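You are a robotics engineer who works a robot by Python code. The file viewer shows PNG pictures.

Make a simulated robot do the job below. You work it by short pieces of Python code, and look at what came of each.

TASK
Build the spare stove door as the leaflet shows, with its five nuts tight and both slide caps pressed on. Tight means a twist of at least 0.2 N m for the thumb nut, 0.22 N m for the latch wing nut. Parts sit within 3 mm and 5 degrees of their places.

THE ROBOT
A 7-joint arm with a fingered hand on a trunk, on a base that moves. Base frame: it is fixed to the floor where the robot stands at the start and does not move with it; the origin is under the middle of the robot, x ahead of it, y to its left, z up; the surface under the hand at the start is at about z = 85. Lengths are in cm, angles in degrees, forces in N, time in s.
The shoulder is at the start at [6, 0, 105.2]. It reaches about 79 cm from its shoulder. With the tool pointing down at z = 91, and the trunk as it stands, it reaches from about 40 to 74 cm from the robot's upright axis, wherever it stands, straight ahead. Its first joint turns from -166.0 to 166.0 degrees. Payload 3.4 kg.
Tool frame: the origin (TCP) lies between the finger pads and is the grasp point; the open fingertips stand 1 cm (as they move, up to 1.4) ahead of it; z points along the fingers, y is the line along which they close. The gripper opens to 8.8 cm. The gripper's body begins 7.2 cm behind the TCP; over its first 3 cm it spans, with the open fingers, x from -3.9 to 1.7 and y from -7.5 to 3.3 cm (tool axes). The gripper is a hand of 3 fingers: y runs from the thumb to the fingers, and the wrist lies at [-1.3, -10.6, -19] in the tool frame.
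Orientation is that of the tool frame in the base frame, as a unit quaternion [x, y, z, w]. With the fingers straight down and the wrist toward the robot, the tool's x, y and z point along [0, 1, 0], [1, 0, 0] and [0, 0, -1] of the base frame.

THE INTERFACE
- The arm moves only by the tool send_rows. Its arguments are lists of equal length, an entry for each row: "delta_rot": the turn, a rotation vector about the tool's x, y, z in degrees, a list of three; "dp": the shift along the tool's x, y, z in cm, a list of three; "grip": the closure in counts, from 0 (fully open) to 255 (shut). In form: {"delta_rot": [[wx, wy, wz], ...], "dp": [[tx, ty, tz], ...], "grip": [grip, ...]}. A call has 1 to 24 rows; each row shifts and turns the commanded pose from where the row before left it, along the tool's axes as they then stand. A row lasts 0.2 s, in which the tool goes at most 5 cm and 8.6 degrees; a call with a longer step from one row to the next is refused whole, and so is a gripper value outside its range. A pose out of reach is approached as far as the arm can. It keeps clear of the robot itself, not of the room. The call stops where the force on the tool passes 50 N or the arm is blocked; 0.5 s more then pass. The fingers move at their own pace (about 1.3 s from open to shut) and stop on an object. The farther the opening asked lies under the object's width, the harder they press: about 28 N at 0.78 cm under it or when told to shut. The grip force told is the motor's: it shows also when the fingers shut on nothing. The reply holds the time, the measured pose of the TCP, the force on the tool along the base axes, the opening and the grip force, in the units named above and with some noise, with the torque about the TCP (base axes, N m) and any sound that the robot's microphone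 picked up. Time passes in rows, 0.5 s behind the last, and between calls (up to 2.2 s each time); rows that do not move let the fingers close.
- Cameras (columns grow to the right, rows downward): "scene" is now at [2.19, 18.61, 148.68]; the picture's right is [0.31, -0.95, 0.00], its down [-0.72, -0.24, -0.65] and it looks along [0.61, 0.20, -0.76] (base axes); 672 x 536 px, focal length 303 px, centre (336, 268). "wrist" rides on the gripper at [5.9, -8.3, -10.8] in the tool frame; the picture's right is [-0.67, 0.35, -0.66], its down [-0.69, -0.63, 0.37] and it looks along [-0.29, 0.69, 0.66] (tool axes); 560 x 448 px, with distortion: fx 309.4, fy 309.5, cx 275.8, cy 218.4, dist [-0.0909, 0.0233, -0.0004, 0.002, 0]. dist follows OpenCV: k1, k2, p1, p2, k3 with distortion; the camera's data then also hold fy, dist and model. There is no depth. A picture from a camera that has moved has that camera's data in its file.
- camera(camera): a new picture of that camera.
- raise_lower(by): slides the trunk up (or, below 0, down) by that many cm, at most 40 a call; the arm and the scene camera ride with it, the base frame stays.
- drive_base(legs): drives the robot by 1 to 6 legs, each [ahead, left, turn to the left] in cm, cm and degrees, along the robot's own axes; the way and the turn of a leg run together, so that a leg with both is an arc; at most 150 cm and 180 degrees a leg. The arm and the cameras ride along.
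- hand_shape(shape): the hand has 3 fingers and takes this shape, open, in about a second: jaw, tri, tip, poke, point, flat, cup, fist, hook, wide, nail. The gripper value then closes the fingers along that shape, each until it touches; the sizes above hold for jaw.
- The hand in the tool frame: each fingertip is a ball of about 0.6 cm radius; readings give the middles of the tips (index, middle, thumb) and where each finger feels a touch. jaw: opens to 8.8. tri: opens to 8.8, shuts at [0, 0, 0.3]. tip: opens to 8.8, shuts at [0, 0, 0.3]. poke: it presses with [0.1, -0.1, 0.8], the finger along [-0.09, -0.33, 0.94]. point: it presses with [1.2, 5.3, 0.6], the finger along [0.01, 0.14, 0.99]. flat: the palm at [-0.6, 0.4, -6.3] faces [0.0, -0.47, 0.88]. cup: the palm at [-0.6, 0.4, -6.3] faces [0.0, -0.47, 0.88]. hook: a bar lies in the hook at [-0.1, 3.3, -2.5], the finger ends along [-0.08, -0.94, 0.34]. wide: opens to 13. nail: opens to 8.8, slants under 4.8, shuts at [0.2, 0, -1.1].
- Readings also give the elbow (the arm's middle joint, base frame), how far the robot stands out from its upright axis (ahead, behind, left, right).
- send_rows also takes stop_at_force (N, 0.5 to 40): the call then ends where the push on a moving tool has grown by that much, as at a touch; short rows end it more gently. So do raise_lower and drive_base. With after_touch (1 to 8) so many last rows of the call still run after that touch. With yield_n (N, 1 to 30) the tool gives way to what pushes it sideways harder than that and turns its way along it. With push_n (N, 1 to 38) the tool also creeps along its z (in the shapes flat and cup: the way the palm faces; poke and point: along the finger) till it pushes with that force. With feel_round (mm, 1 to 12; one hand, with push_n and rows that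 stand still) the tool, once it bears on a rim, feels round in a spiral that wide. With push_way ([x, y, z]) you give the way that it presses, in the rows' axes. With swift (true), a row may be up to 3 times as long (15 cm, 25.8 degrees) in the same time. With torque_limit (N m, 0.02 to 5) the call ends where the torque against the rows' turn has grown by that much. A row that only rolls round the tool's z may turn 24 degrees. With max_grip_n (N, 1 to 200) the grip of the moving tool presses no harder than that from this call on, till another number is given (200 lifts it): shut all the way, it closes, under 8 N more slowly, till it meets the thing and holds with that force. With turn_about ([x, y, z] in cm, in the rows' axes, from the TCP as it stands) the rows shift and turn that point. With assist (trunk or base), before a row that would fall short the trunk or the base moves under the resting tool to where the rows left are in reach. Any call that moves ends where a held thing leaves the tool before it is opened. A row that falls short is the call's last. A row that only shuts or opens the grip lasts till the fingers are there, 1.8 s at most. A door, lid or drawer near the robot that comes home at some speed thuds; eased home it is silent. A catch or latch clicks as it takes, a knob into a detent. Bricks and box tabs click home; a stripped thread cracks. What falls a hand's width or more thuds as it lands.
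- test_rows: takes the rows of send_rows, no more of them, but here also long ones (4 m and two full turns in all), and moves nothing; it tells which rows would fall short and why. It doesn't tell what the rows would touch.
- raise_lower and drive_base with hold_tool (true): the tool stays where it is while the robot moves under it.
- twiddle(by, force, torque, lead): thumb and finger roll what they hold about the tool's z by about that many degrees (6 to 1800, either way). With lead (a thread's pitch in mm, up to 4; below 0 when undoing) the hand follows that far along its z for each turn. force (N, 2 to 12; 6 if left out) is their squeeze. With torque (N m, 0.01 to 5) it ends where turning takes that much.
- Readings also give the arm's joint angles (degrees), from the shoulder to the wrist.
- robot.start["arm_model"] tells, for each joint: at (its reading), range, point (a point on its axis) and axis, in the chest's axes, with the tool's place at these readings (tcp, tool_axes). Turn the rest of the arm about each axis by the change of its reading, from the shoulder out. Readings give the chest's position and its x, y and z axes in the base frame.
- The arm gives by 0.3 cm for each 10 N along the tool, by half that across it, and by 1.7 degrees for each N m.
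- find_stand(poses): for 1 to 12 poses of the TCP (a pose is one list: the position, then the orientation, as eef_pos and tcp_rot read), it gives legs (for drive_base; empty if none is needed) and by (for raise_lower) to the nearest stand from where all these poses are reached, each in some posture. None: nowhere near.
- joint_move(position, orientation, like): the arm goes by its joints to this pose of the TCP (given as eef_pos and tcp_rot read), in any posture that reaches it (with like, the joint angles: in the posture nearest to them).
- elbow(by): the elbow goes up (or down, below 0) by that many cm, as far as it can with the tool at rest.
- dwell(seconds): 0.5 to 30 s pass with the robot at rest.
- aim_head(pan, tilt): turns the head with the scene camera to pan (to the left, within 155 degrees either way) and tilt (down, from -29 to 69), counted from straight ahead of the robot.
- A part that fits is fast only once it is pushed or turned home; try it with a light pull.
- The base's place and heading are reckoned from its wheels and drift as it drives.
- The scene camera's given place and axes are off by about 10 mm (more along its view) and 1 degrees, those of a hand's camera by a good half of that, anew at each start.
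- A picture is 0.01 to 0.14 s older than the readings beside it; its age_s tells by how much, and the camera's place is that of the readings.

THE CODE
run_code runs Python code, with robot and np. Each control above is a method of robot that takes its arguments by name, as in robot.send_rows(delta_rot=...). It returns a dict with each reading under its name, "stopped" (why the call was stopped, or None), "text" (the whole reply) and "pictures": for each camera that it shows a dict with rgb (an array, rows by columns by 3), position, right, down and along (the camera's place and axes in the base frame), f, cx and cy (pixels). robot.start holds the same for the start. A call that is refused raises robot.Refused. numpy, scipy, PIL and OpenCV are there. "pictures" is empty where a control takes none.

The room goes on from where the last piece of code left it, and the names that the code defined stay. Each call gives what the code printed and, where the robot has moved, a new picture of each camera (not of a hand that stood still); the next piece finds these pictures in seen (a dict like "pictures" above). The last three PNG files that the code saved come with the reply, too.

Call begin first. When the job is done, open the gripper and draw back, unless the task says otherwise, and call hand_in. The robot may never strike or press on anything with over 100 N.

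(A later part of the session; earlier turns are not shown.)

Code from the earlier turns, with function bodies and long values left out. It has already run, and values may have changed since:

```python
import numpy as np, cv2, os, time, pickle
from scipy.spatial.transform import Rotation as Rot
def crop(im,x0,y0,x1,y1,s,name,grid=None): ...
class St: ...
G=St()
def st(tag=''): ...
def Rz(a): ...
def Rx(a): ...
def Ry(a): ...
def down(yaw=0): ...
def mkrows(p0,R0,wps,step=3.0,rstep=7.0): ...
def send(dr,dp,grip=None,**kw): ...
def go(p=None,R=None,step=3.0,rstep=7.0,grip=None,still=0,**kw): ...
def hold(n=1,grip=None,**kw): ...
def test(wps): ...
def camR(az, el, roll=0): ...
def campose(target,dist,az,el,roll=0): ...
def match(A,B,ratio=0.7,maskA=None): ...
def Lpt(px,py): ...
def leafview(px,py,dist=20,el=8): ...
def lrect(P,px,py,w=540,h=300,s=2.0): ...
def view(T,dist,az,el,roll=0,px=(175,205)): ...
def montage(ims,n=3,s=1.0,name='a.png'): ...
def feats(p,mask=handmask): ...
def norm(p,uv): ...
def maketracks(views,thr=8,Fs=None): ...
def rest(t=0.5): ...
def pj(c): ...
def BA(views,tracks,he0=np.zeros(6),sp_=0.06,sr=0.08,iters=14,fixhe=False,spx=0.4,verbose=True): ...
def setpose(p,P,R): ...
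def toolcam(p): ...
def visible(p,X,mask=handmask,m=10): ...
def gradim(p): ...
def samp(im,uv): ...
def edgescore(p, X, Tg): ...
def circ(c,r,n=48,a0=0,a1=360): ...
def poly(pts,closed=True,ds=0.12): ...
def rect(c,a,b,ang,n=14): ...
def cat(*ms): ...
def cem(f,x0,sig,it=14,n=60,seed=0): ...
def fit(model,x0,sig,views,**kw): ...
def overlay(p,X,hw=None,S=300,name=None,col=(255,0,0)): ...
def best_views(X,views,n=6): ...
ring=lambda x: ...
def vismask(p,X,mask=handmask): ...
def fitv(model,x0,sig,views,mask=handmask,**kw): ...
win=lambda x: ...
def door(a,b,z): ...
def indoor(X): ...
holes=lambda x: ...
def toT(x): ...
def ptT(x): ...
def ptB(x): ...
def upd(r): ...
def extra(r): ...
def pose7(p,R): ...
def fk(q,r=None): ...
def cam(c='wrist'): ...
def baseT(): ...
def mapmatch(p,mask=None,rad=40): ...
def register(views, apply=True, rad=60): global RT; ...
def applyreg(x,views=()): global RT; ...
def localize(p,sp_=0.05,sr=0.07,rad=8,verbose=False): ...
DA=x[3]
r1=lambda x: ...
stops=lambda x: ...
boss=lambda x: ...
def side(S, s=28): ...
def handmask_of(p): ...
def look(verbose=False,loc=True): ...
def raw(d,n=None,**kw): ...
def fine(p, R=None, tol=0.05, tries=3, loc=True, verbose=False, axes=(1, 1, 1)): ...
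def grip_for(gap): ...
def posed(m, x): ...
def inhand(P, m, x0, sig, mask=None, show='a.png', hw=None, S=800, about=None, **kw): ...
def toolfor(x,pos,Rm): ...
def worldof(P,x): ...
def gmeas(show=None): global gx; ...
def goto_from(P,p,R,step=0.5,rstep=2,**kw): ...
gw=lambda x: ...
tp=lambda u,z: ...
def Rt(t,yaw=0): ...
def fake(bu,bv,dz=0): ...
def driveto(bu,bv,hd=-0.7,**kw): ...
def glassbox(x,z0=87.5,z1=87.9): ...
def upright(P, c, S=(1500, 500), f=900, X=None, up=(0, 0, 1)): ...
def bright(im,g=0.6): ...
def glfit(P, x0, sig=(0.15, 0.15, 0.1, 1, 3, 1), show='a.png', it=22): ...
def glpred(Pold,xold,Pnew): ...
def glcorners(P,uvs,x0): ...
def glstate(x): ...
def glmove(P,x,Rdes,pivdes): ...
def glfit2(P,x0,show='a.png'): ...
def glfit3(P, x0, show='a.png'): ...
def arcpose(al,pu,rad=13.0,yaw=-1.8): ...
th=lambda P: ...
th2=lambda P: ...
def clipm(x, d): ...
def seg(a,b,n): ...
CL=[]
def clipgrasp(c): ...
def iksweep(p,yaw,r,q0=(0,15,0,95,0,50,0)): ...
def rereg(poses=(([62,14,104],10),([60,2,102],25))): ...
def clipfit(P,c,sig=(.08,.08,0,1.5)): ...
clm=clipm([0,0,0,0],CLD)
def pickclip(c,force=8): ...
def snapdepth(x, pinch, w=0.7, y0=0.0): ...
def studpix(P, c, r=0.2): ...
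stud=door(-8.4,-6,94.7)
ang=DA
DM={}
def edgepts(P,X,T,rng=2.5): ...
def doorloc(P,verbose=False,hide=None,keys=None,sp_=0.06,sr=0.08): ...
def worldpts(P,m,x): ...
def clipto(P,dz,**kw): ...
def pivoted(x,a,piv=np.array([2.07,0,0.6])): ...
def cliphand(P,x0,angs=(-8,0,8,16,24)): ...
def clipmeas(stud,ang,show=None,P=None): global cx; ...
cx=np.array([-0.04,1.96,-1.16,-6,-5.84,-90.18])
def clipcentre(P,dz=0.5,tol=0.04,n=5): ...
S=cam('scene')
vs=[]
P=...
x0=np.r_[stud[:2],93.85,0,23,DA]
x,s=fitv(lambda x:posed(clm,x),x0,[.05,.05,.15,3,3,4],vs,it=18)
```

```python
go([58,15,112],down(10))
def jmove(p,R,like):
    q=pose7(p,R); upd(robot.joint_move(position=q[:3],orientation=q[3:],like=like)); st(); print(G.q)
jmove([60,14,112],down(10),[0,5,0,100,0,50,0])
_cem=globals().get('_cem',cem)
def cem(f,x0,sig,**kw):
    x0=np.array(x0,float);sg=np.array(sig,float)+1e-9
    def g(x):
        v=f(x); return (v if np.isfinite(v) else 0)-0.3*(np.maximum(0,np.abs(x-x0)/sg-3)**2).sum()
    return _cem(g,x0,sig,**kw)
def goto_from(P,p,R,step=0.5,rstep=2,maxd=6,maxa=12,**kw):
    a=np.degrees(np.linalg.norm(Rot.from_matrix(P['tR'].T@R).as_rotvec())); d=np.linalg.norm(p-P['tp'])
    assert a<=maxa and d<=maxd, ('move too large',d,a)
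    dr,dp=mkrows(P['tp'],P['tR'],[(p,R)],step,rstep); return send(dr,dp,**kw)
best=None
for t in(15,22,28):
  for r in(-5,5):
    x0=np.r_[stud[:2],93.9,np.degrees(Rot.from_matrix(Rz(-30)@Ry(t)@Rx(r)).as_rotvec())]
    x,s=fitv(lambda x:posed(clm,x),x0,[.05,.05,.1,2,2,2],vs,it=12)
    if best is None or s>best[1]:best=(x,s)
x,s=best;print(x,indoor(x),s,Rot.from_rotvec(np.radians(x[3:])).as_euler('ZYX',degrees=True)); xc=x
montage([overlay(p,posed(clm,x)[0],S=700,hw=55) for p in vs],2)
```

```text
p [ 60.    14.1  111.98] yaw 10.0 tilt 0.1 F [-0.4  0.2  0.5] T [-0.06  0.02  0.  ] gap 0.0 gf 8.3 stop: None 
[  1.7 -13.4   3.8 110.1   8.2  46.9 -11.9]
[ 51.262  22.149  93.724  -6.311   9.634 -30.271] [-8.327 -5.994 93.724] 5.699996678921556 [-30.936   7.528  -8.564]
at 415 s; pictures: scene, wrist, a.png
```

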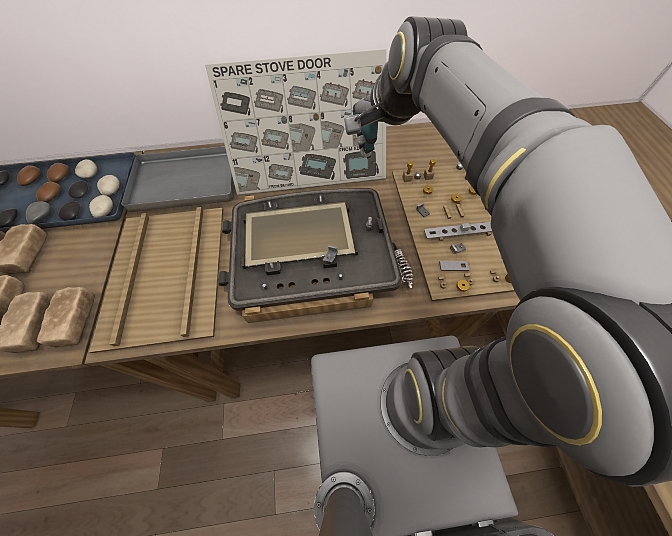

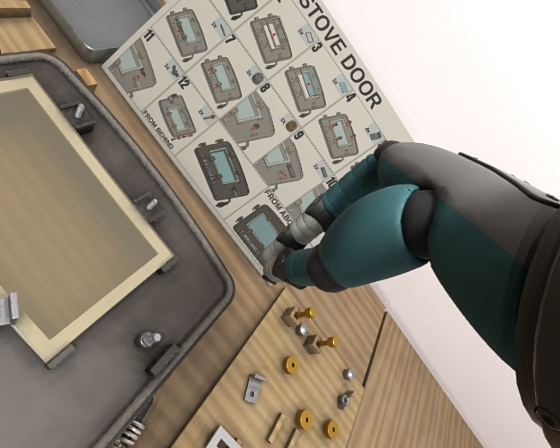

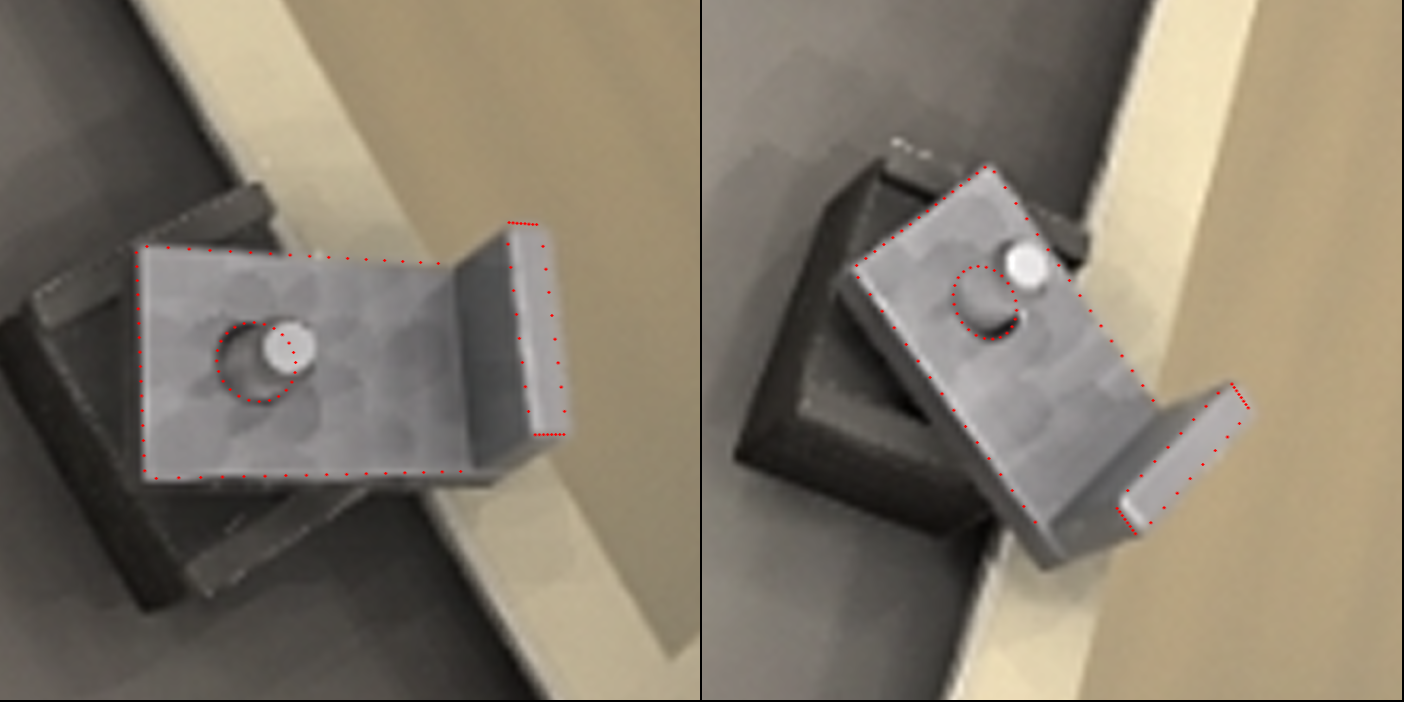

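```python
hold(1,grip=165)
Rc=Rot.from_rotvec(np.radians(xc[3:])).as_matrix(); tab=xc[:3]+Rc@[2.07,0,0.6]; print(tab)
p=np.r_[tab[:2],94.45]; R=down(59)
go(p+[0,0,5],R); rest(); P=look(loc=False); doorloc(P); goto_from(P,p+[0,0,1.8],R,step=1); rest(); P=look(loc=False); doorloc(P)
goto_from(P,p,R,stop_at_force=3); st(); hold(1,grip=190); rest(); P=look(loc=False); doorloc(P); st(); a=crop(P,190,190,330,330,5,None)
pf=np.r_[door(-8.4+2.07,-6,94.35)]
wps=[]
for s_ in np.linspace(0,1,11)[1:]:
    r0=P['tp']-stud; r1=Rz(-30.2)@(pf-stud); wps.append((stud+Rz(30.2*s_)@(r0*(1-s_)+r1*s_),down(59+30.2*s_)))
dr,dp=mkrows(P['tp'],P['tR'],wps,0.5,4); send(dr,dp,stop_at_force=4); rest(); st(); P=look(loc=False); doorloc(P)
x,s=fitv(lambda x:posed(clm,x),np.r_[stud[:2],93.23,0,0,DA],[.04,.04,.05,2,2,3],[P],it=12);print(x,indoor(x),s)
montage([a,crop(P,190,190,330,330,5,None),overlay(P,posed(clm,x)[0],S=700,hw=55)],3)
```

```text
[53.135 21.131 94.041]
 p [53.1  21.04 94.54] yaw 59.0 tilt 0.3 F [-0.8  0.2  1.2] T [0.03 0.03 0.  ] gap 3.11 gf 0.1 stop: None 
 p [53.11 21.05 94.56] yaw 59.0 tilt 0.3 F [ 0.7  0.5 -1.4] T [-0.02  0.03  0.  ] gap 2.24 gf 0.0 stop: None mean force: [-0.4, -0.02, -0.14]
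 p [53.16 22.16 94.18] yaw 89.2 tilt 0.3 F [-0.1 -0.7 -0.7] T [-0.02 -0.01 -0.02] gap 2.24 gf 0.1 stop: None mean force: [-0.25, 0.28, 0.01]
[51.222 22.259 93.307 -6.112  2.801 -3.965] [-8.369 -5.884 93.307] 5.561768621808015
at 426 s; pictures: scene, wrist
```

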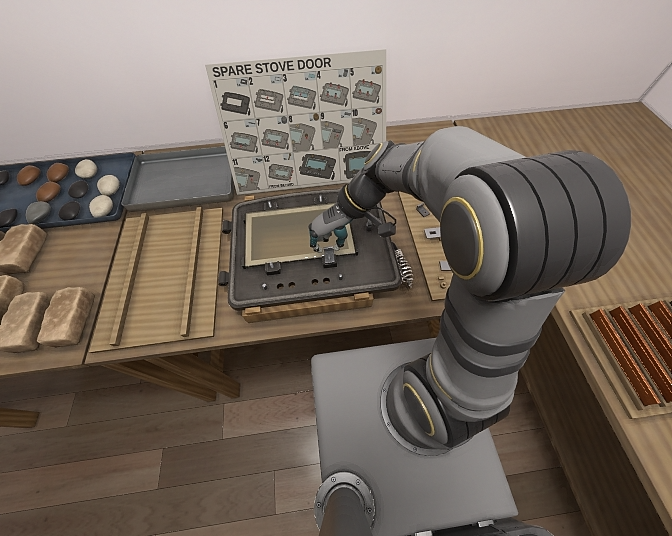

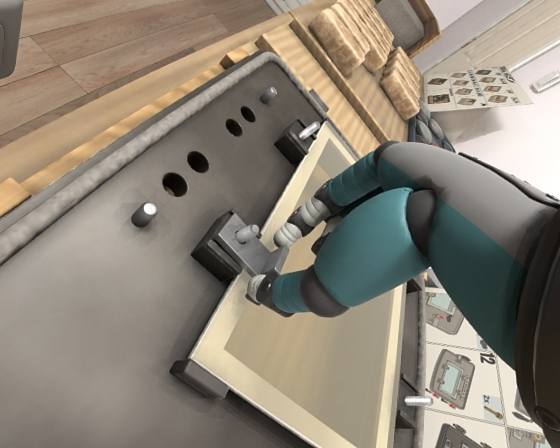

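```python
montage([crop(P,180,180,320,320,6,None),overlay(P,posed(clm,x)[0],S=840,hw=55)],2)
```

```text
at 426 s; pictures: a.png
```

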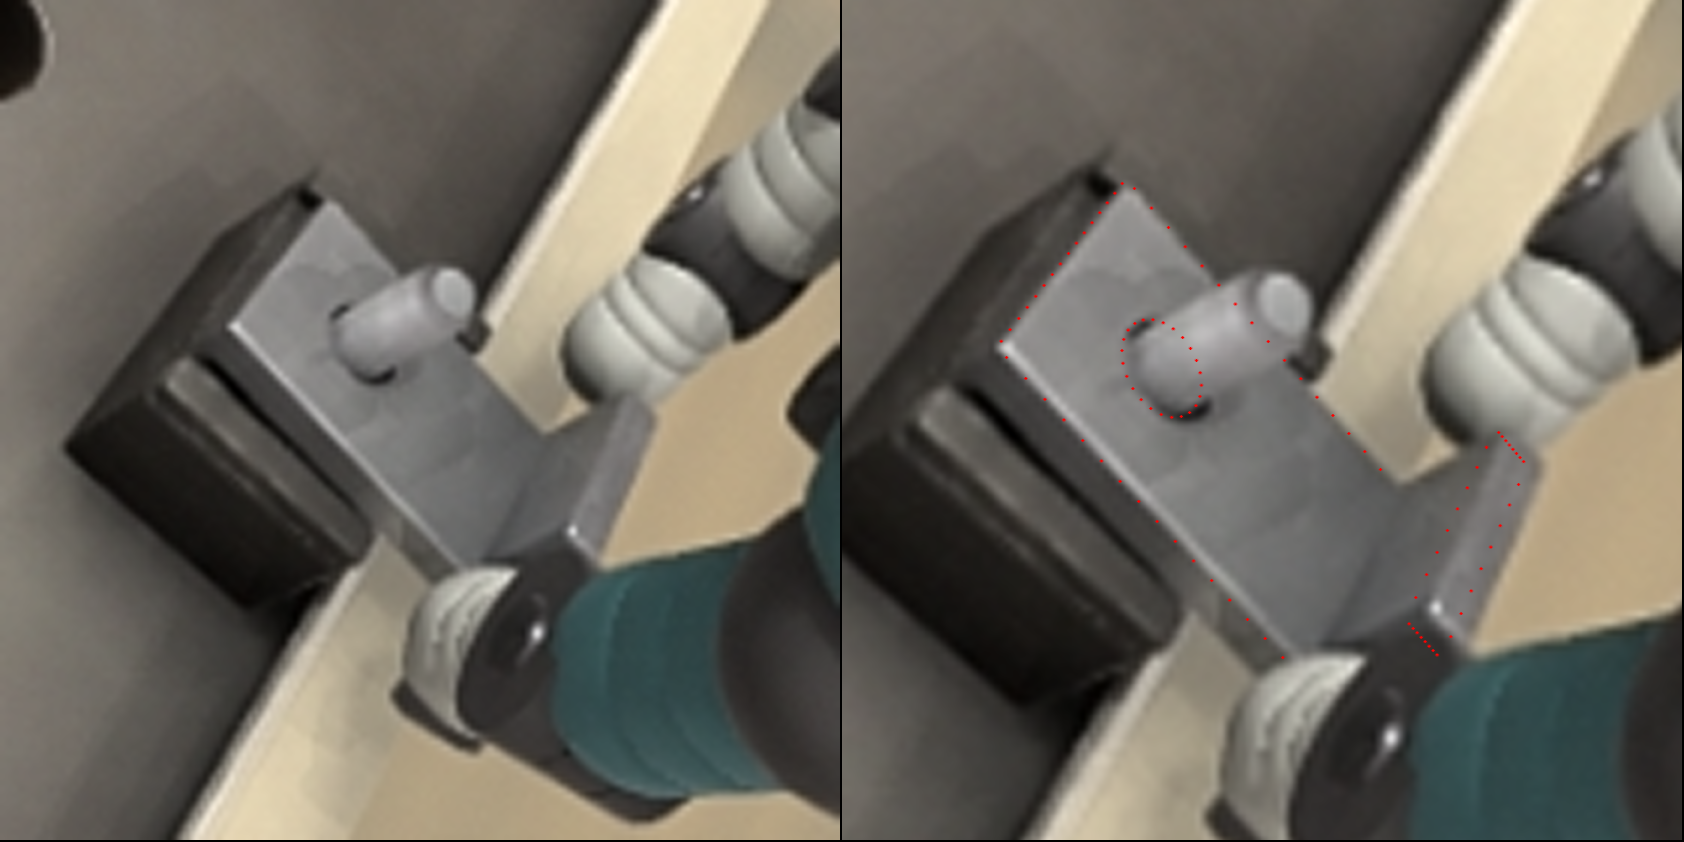

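```python
raw([0,0.33,0],n=3,stop_at_force=3); rest(); st(); P=look(loc=False); doorloc(P)
def seatfit(Ps,stud,ang):
    best=None
    for t,r,y in[(0,0,0),(4,-6,-4),(4,6,4),(0,0,-4),(0,0,4)]:
        x0=np.r_[stud[:2],93.23+abs(t)*0.03,np.degrees(Rot.from_matrix(Rz(ang+y)@Ry(t)@Rx(r)).as_rotvec())]
        x,s=fitv(lambda x:posed(clm,x),x0,[.04,.04,.04,1.5,1.5,2],Ps,it=9,n=40)
        if best is None or s>best[1]:best=(x,s)
    x,s=best; e=Rot.from_matrix(Rz(ang).T@Rot.from_rotvec(np.radians(x[3:])).as_matrix()).as_euler('ZYX',degrees=True)
    print('seat: hole-stud',(x[:2]-stud[:2]).round(2),'top z %.2f'%x[2],'yaw pitch roll',e.round(1),'score %.1f'%s); return x
x=seatfit([P],stud,ang)
montage([crop(P,180,180,320,320,6,None),overlay(P,posed(clm,x)[0],S=840,hw=55)],2)
```

```text
p [53.25 22.43 94.24] yaw 89.2 tilt 0.3 F [-0.1 -0.2  0.4] T [ 0.02 -0.01  0.06] gap 2.24 gf 0.1 stop: None mean force: [0.1, 0.37, 0.09] | touch: [-, -, [-0.02, -1.22, 0.36]]
seat: hole-stud [ 0.05 -0.04] top z 93.35 yaw pitch roll [ 1.9 -1.7  0.3] score 6.3
at 428 s; pictures: scene, wrist, a.png
```

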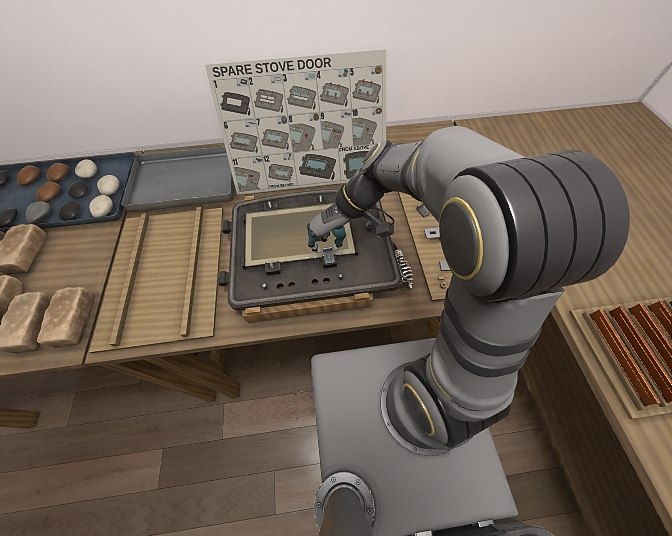

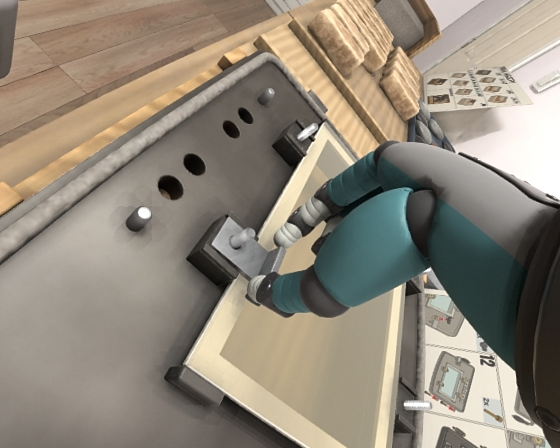

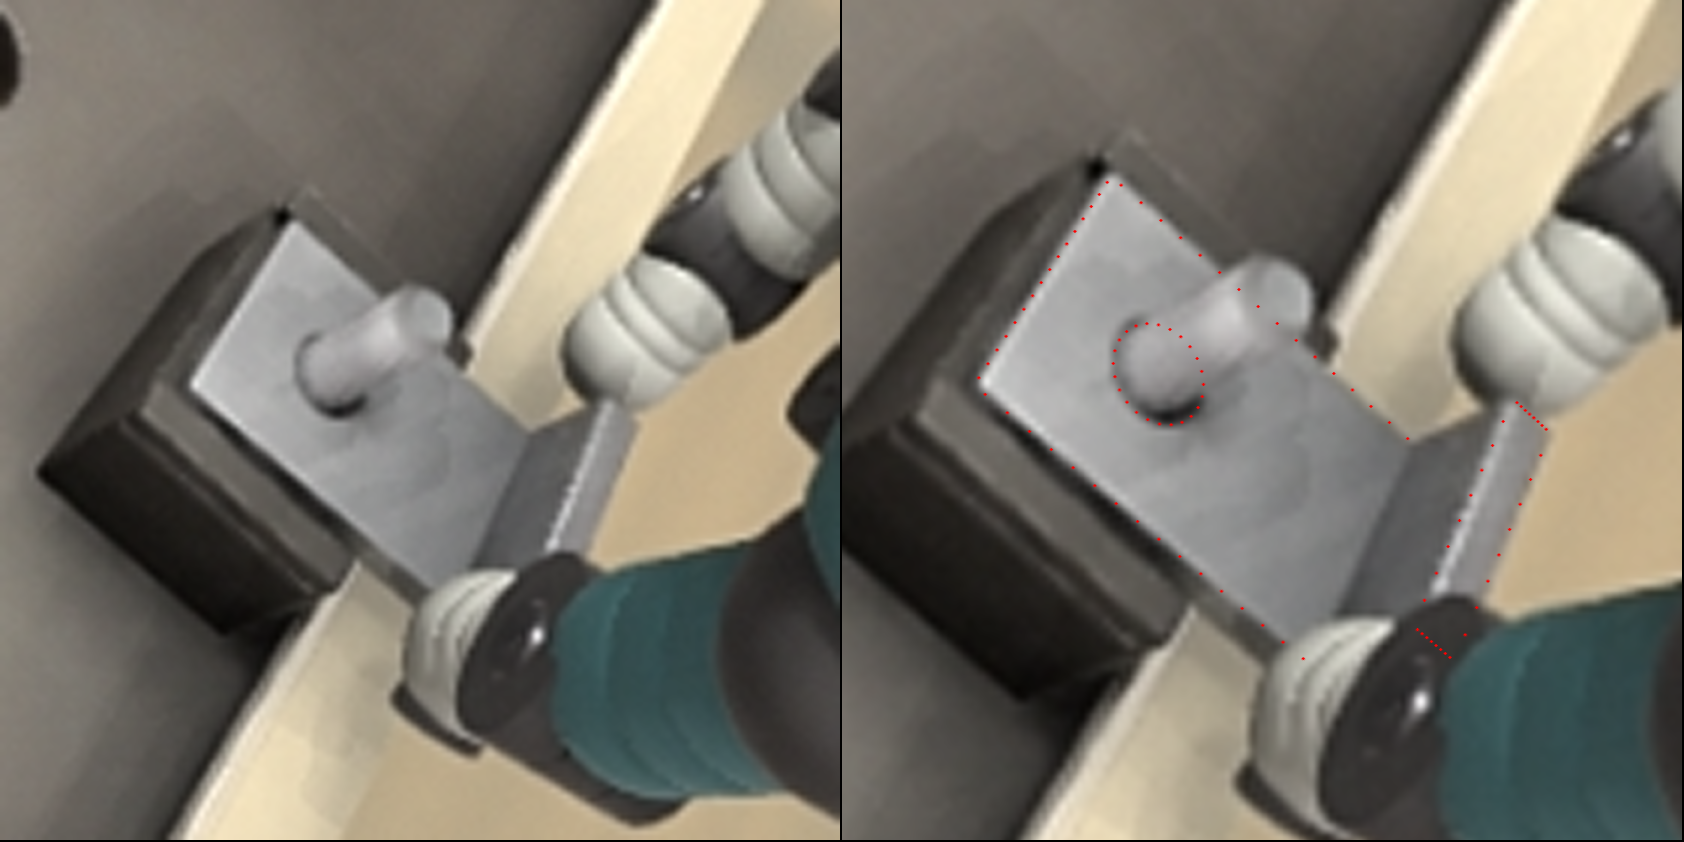

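```python
raw([0,-0.2,0],n=1); hold(1,grip=165); raw([0,0,5],n=3)
rest(); P=look(loc=False); doorloc(P); seatfit([P],stud,ang)
del DM['stud',-1,-1]
p,R=clipgrasp(CL[0]); go([60,5,101],down(100)); print(test([(p+[0,0,5],R),(p,R)])); go(p+[0,0,5],R); st(); print(G.q)
P,cx=pickclip(CL[0],force=12)
```

```text
seat: hole-stud [ 0.06 -0.03] top z 93.33 yaw pitch roll [ 3.4 -1.  -0.5] score 7.1
every row is in reach
fingertips at the last pose, as now bent (base frame): [[62.5, 23.3, 86.9], [64.8, 22.0, 91.1], [65.6, 20.1, 86.9]]
 p [67.46 -3.62 92.26] yaw 111.4 tilt 0.4 F [ 0.7 -0.7  0.6] T [-0.02  0.02  0.01] gap 3.02 gf 0.1 stop: None 
[  16.5   65.2  -20.5   36.2   42.3  109.2 -138.5]
clip [65.802 -4.533 86.302 22.233] 8.8
clip [65.851 -4.535 86.302 22.217] 7.9 [-0.084  0.055  1.571]
 p [67.77 -3.69 87.23] yaw 112.4 tilt 0.3 F [-0.5  0.3 -0.1] T [-0.04 -0.01  0.02] gap 3.02 gf 0.2 stop: None 
err [-0.037 -0.007  0.025] 7.7
 p [67.78 -3.7  87.22] yaw 112.4 tilt 0.3 F [-0.4 -0.1 -0.5] T [0.   0.   0.02] gap 1.64 gf 12.1 stop: None mean force: [-0.06, 0.2, 0.1] | touch: [[0.16, 0.95, 0.33], -, [0.0, -0.97, 0.15]]
[[ 0.2   1.27  0.29]
 [-0.66 -0.3  -4.48]
 [-0.05 -1.46  0.29]]
 p [67.72 -3.69 89.77] yaw 112.4 tilt 0.3 F [-0.2 -0.5 -0.3] T [-0.    0.02  0.03] gap 1.49 gf 11.7 stop: None mean force: [0.32, -0.03, 0.17] | touch: [[0.09, 1.01, 0.33], -, [0.18, -1.04, 0.25]]
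in hand [  0.264   2.157  -1.184  -3.099  -3.553 -95.049] 8.3
at 444 s; pictures: scene, wrist, a.png
```

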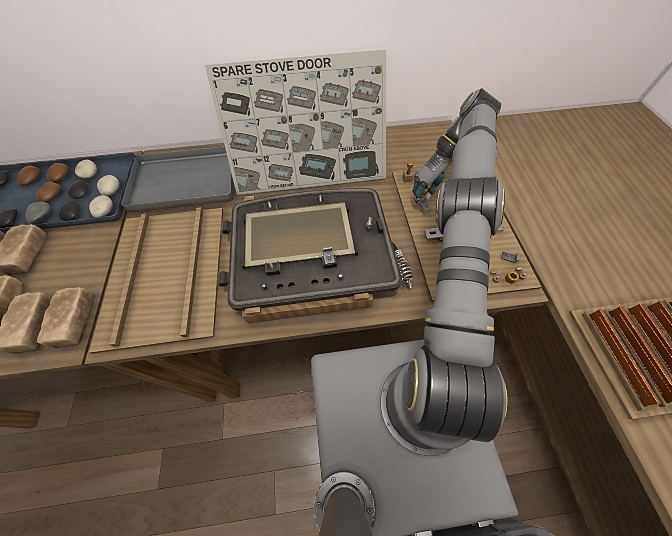

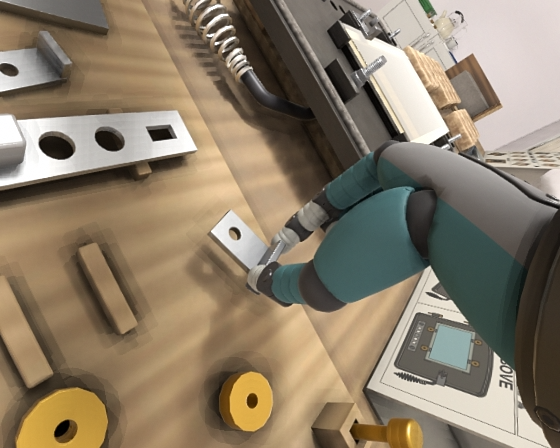

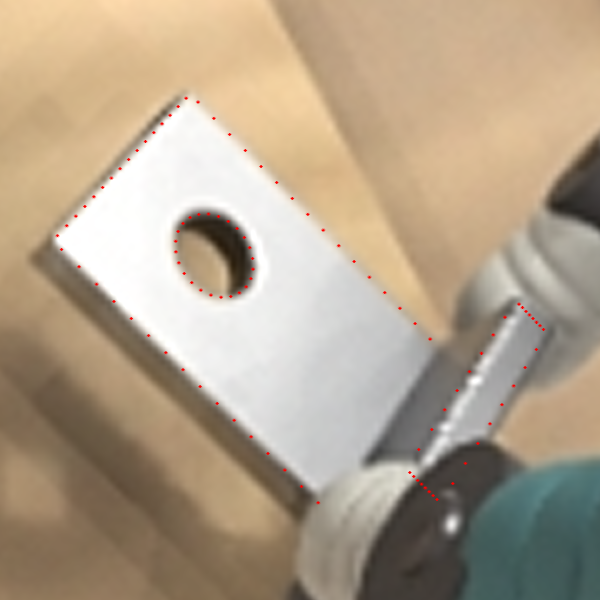

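```python
def clipmeas(stud,ang,show=None,P=None,angs=(-5,0,6,12)):
    global cx
    if P is None: rest(); P=look(loc=False)
    x,s=cliphand(P,cx,angs)
    assert s>4.8 and 'touch' in G.r['text'], ('poor fit',s,x)
    cx=x; X=doorloc(P,hide=worldpts(P,clm,cx))
    pw,Rw=worldof(P,cx); rv=np.degrees(Rot.from_matrix(Rw@Rz(ang).T).as_rotvec())
    print('hand',cx.round(2),'%.1f'%s,'| hole-stud',(pw-stud).round(2),'stud in clip',(Rw.T@(stud-pw)).round(2),'rot',rv.round(1),'F',G.fm.round(1),'loc',P['dx'][:3].round(2))
    if show: montage([overlay(P,np.vstack([X,worldpts(P,clm,cx)]),S=700,hw=200),overlay(P,np.vstack([circ(stud,0.2,24)[0],worldpts(P,clm,cx)]),S=700,hw=50)],2,1,show)
    return P
def clipcentre(P,dz=0.52,tol=0.04,n=5):
    for k in range(n):
        pw,Rw=worldof(P,cx); e=pw-0.3*Rw[:,2]-stud; ez=dz-0.3-e[2]
        if np.abs(e[:2]).max()<tol and abs(ez)<0.12: break
        assert np.abs(e[:2]).max()<0.6
        raw([-e[0],-e[1],ez if abs(ez)>0.1 else 0],n=1); P=clipmeas(stud,ang)
    return P
def cliphover(yaw_via=None):
    global P
    p,R=toolfor(cx,stud+[0,0,3],Rz(ang)); go(p,R,step=2.5); st(); print(G.q)
    P=clipmeas(stud,ang); goto_from(P,*toolfor(cx,stud+[0,0,1.1],Rz(ang))); P=clipmeas(stud,ang)
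    goto_from(P,*toolfor(cx,stud+[0,0,0.6],Rz(ang)),step=0.25); P=clipmeas(stud,ang)
    P=clipcentre(P); return P
cx=snapdepth(cx,[2.07,0,0.6]); stud=door(-8.41,6,94.71); ang=DA
raw([0,0,9.5],n=4); P=cliphover()
raw([0,0,-0.38],n=3,stop_at_force=3); P=clipmeas(stud,ang,'a.png')
```

```text
p [53.53 34.36 98.62] yaw 94.3 tilt 4.1 F [-0.6 -0.1 -0.7] T [-0.01  0.03  0.01] gap 1.45 gf 12.0 stop: None touch: [[-0.03, 0.98, 0.32], -, [-0.03, -1.05, 0.24]]
[ 20.9  19.8  49.9 105.7  25.9  53.6 -81.8]
hand [ -0.     2.01  -1.26  -3.74  -9.13 -87.52] 7.5 | hole-stud [-0.04 -0.03  2.86] stud in clip [-0.16 -0.15 -2.85] rot [ 3.7 -3.9  7.3] F [-0.1  0.5 -0.3] loc [-0.01  0.02  0.03]
hand [  0.05   2.09  -1.21  -4.69  -5.99 -90.96] 7.2 | hole-stud [ 0.07 -0.09  1.16] stud in clip [-0.06  0.14 -1.15] rot [-2.8  1.3 -3.1] F [-0.4 -0.4  0. ] loc [ 0.03 -0.    0.01]
hand [ -0.07   2.01  -1.23  -4.72  -6.06 -87.61] 7.9 | hole-stud [ 0.03 -0.15  0.65] stud in clip [-0.02  0.15 -0.65] rot [0.1 0.2 3.1] F [-0.1 -0.5 -0.4] loc [0.02 0.05 0.04]
hand [ -0.12   2.02  -1.16  -6.08  -5.22 -87.85] 7.8 | hole-stud [-0.   -0.    0.54] stud in clip [-0.    0.02 -0.54] rot [-1.3 -0.2  2.9] F [-0.2  0.2 -0.4] loc [ 0.05  0.01 -0.03]
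hand [ -0.02   2.14  -0.94  -1.3   -0.59 -89.87] 7.3 | hole-stud [-0.07  0.08  0.4 ] stud in clip [ 0.11 -0.07 -0.4 ] rot [-1.3  5.9  1. ] F [0.5 0.2 0.3] loc [ 0.01 -0.02  0.04]
at 456 s; pictures: scene, wrist, a.png
```

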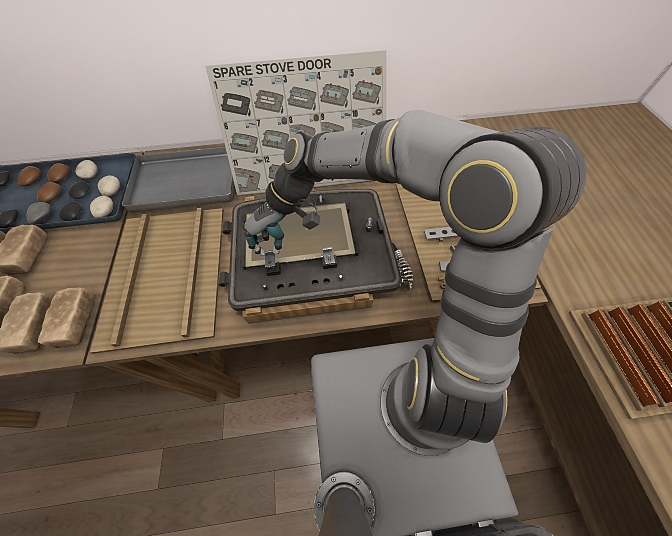

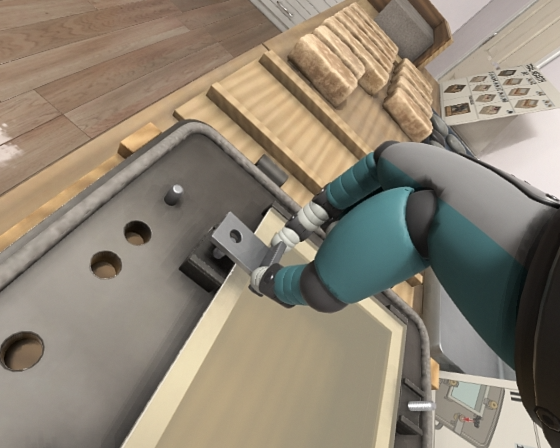

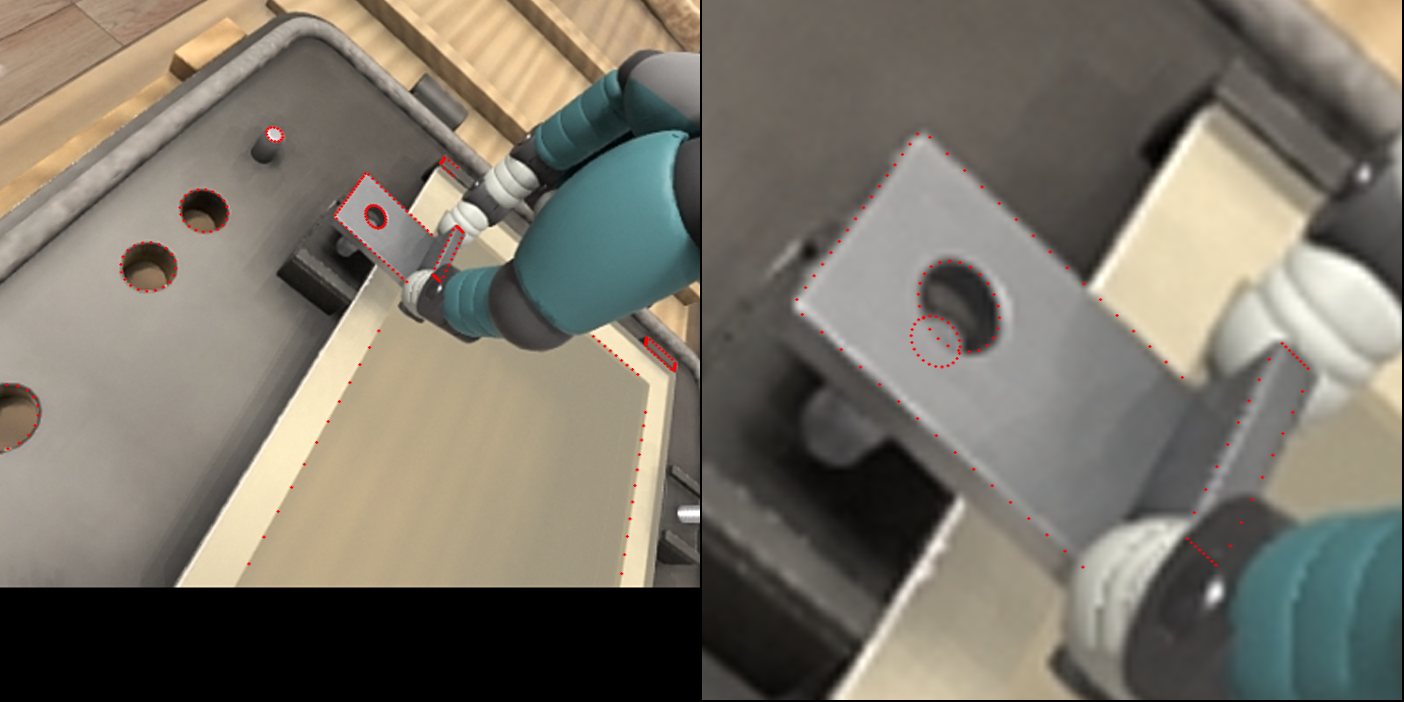

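```python
def clipoff(P):
    pw,Rw=worldof(P,cx); d=pw-P['position']; d/=np.linalg.norm(d); s=Rw.T@(stud-pw)
    tilt=np.arccos(min(1,Rw[2,2])); want=-0.32-0.25*np.sin(tilt)
    if s[2]>-0.24: return None
    k=(s[2]-want)/(Rw[:,2]@d); pw=pw+np.clip(k,-0.15,0.15)*d
    return stud-(pw-0.3*Rw[:,2])
def clipsearch(P,n=7):
    for k in range(n):
        e=clipoff(P)
        if e is None: print('engaged'); return P,True
        pw,Rw=worldof(P,cx); pitch=Rot.from_matrix(Rz(ang).T@Rw).as_euler('ZYX',degrees=True)[1]
        dz=-0.1 if pitch<4 else 0.0
        print('  shift',e[:2].round(2),dz); assert np.abs(e[:2]).max()<0.45
        raw([e[0],e[1],dz],n=2); P=clipmeas(stud,ang)
    return P,clipoff(P) is None
P,ok=clipsearch(P,4); P=clipmeas(stud,ang,'a.png',P)
```

```text
shift [ 0.09 -0.11] 0.0
hand [ -0.     2.05  -1.21  -5.85  -6.32 -90.81] 7.7 | hole-stud [0.07 0.   0.12] stud in clip [-0.07 -0.   -0.12] rot [-0.6 -0.7 -0.1] F [ 0.3  0.1 -0.2] loc [ 0.06  0.04 -0.03]
engaged
hand [ -0.01   2.06  -1.19  -6.1   -6.06 -90.75] 7.7 | hole-stud [ 0.08 -0.01  0.14] stud in clip [-0.08  0.01 -0.13] rot [-1.  -0.6 -0. ] F [ 0.3  0.1 -0.2] loc [0.02 0.   0.  ]
at 457 s; pictures: scene, wrist, a.png
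```

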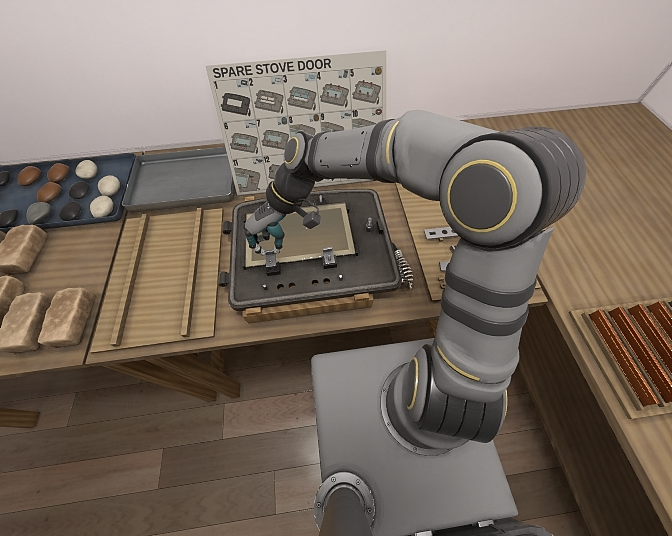

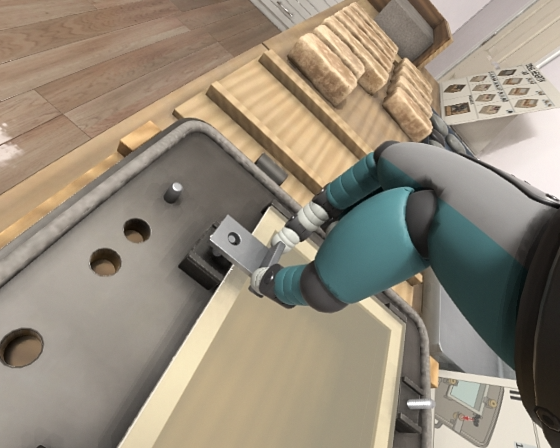

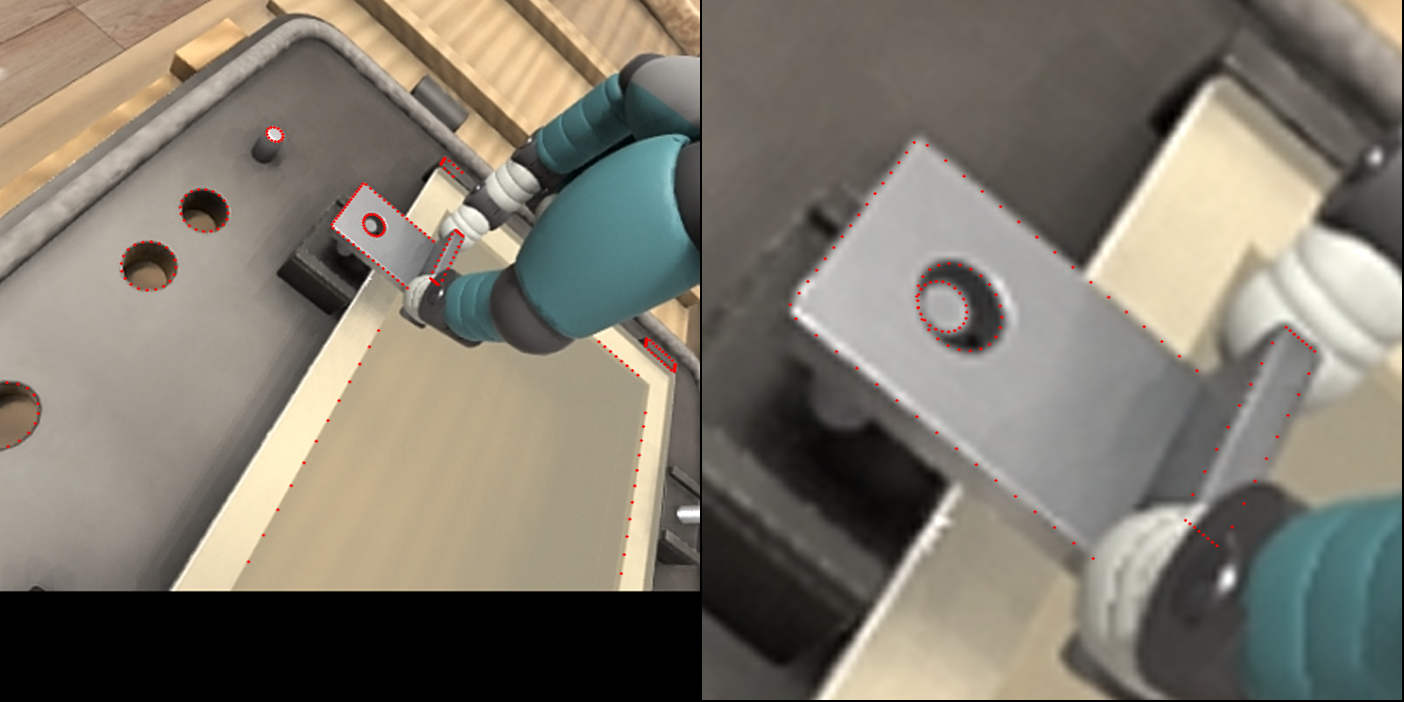

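```python
def clipdown(P):
    for k in range(6):
        pw,Rw=worldof(P,cx); tab=pw+Rw@[2.07,0,0.6]; want=np.r_[stud[:2],93.3]+Rz(ang)@[2.07,0,0.6]; e=want-tab
        eul=Rot.from_matrix(Rz(ang).T@Rw).as_euler('ZYX',degrees=True)
        assert eul[1]<16, 'binding'
        if e[2]>-0.12: break
        raw([np.clip(e[0],-.12,.12),np.clip(e[1],-.12,.12),max(e[2],-0.45)],n=3,stop_at_force=4)
        if G.r['stopped']: st()
        P=clipmeas(stud,ang)
    hold(1,grip=188); rest(); P=look(loc=False); doorloc(P); x=seatfit([P],stud,ang); st()
    montage([crop(P,180,180,320,320,5,None),overlay(P,posed(clm,x)[0],S=700,hw=55)],2)
    return P
P=clipdown(P)
```

```text
hand [ -0.01   2.05  -1.22  -5.84  -5.94 -90.52] 6.8 | hole-stud [-0.01  0.04 -0.36] stud in clip [ 0.02 -0.05  0.36] rot [-0.8 -0.4  0.2] F [ 0.1  0.4 -0.1] loc [ 0.07  0.01 -0.  ]
hand [ -0.01   2.05  -1.22  -6.74  -6.3  -90.86] 6.7 | hole-stud [ 0.01 -0.05 -0.75] stud in clip [0.01 0.03 0.75] rot [-1.2 -1.2 -0.1] F [-0.1  0.3  0. ] loc [ 0.05  0.   -0.02]
hand [ -0.01   2.05  -1.23  -6.09  -6.18 -90.54] 6.4 | hole-stud [-0.07  0.01 -1.27] stud in clip [ 0.08 -0.03  1.27] rot [-0.9 -0.8  0.2] F [ 0.2 -0.4  0. ] loc [ 0.04 -0.02 -0.02]
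hand [ -0.03   2.06  -1.18  -5.96  -5.21 -90.26] 6.5 | hole-stud [ 0.02 -0.05 -1.38] stud in clip [-0.02  0.01  1.38] rot [-1.4 -0.1  0.5] F [ 0.  -0.1 -0.6] loc [0.04 0.01 0.01]
seat: hole-stud [ 0.01 -0.05] top z 93.30 yaw pitch roll [ 0.5 -0.4  1.5] score 6.8
 p [53.54 34.1  94.2 ] yaw 90.1 tilt 7.1 F [-0.4  0.2 -0.3] T [0.01 0.02 0.  ] gap 2.22 gf 0.0 stop: None mean force: [0.4, 0.21, 0.14]
at 465 s; pictures: scene, wrist, a.png
```

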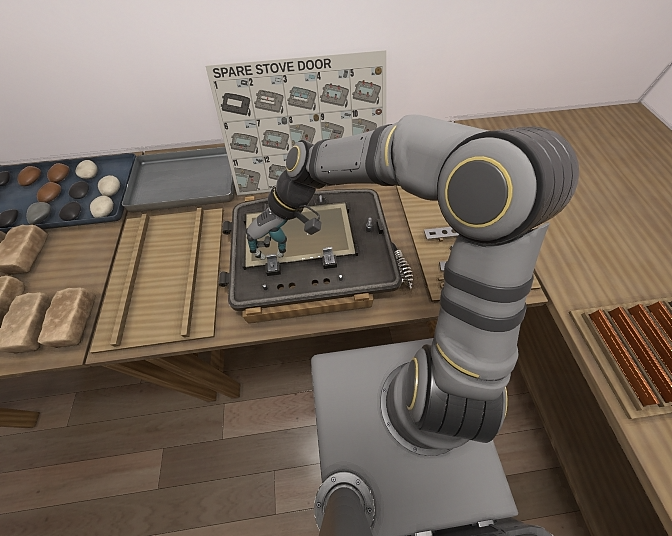

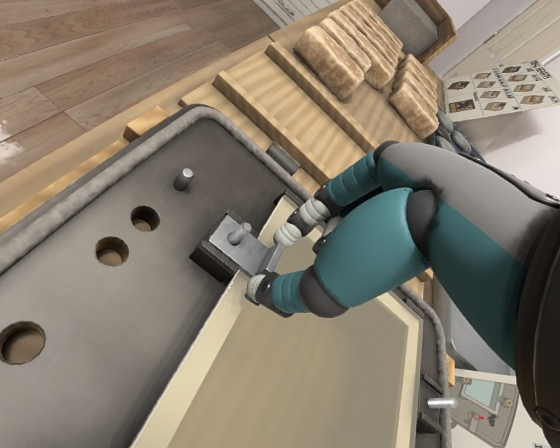

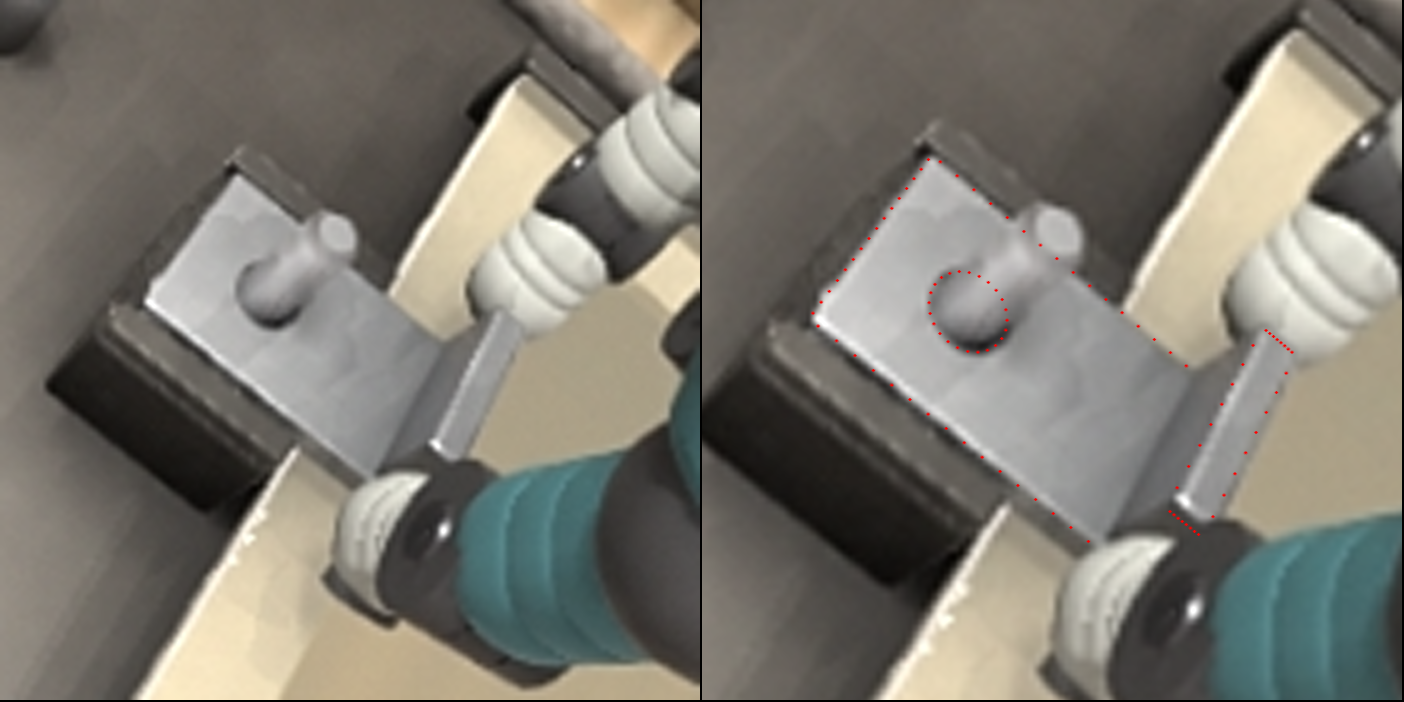

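```python
del DM['stud',-1,1]
hold(1,grip=165); raw([0,0,6],n=3); go([60,10,103],down(20),step=4)
p,R=clipgrasp(CL[3]); print(test([(p+[0,0,12],R),(p+[0,0,5],R),(p,R)])); go(p+[0,0,12],R,step=4); go(p+[0,0,5],R); st(); print(G.q,G.r['elbow'])
P,cx=pickclip(CL[3],force=10)
cx=snapdepth(cx,[2.07,0,0.6]); stud=door(8.41,-6,94.71); ang=DA+180
raw([0,0,10],n=4); print(test([([62,0,101],down(-45)),toolfor(cx,stud+[0,0,3],Rz(ang))]))
```

```text
every row is in reach
fingertips at the last pose, as now bent (base frame): [[55.4, -1.9, 87.1], [52.9, -2.3, 91.5], [51.1, -1.3, 87.2]]
 p [ 48.73 -21.46  92.27] yaw -29.3 tilt 0.4 F [-0.2 -0.2  0.7] T [ 0.01 -0.    0.01] gap 2.86 gf 0.0 stop: None 
[ 72.    9.5  16.7 124.4  45.4  18.6 -67.6] [21.92, 11.6, 129.89]
clip [  49.843  -19.666   86.342 -118.863] 7.1
clip [  49.818  -19.663   86.342 -119.332] 6.4 [ 0.16  -0.043  1.669]
 p [ 48.77 -21.61  87.09] yaw -29.1 tilt 0.1 F [ 1.4 -0.3  2. ] T [ 0.03  0.04 -0.04] gap 2.85 gf 0.1 stop: None touch: [-, -, [-0.39, -2.51, 0.57]]
err [-0.032  0.056  0.048] 6.1
 p [ 48.78 -21.53  87.13] yaw -29.3 tilt 0.1 F [ 0.4  0.6 -0.1] T [-0.02 -0.02  0.01] gap 1.3 gf 9.7 stop: None mean force: [0.17, 0.0, 0.37] | touch: [[0.13, 0.98, 0.35], -, [-0.02, -1.1, 0.28]]
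[[ 0.14  1.22  0.34]
 [-0.66 -0.3  -4.39]
 [-0.04 -1.41  0.25]]
 p [ 48.8  -21.49  89.74] yaw -29.1 tilt 0.1 F [-0.2  0.2 -0.6] T [ 0.07  0.02 -0.02] gap 1.34 gf 9.8 stop: None mean force: [-0.02, -0.07, -0.22] | touch: [[0.13, 1.0, 0.4], -, [0.11, -0.98, 0.27]]
in hand [ -0.034   2.193  -1.025  -1.517  -4.037 -89.321] 6.5
every row is in reach
fingertips at the last pose, as now bent (base frame): [[53.5, 43.7, 98.1], [51.9, 44.5, 103.3], [52.5, 46.2, 98.3]]
at 484 s; pictures: scene, wrist, a.png
```

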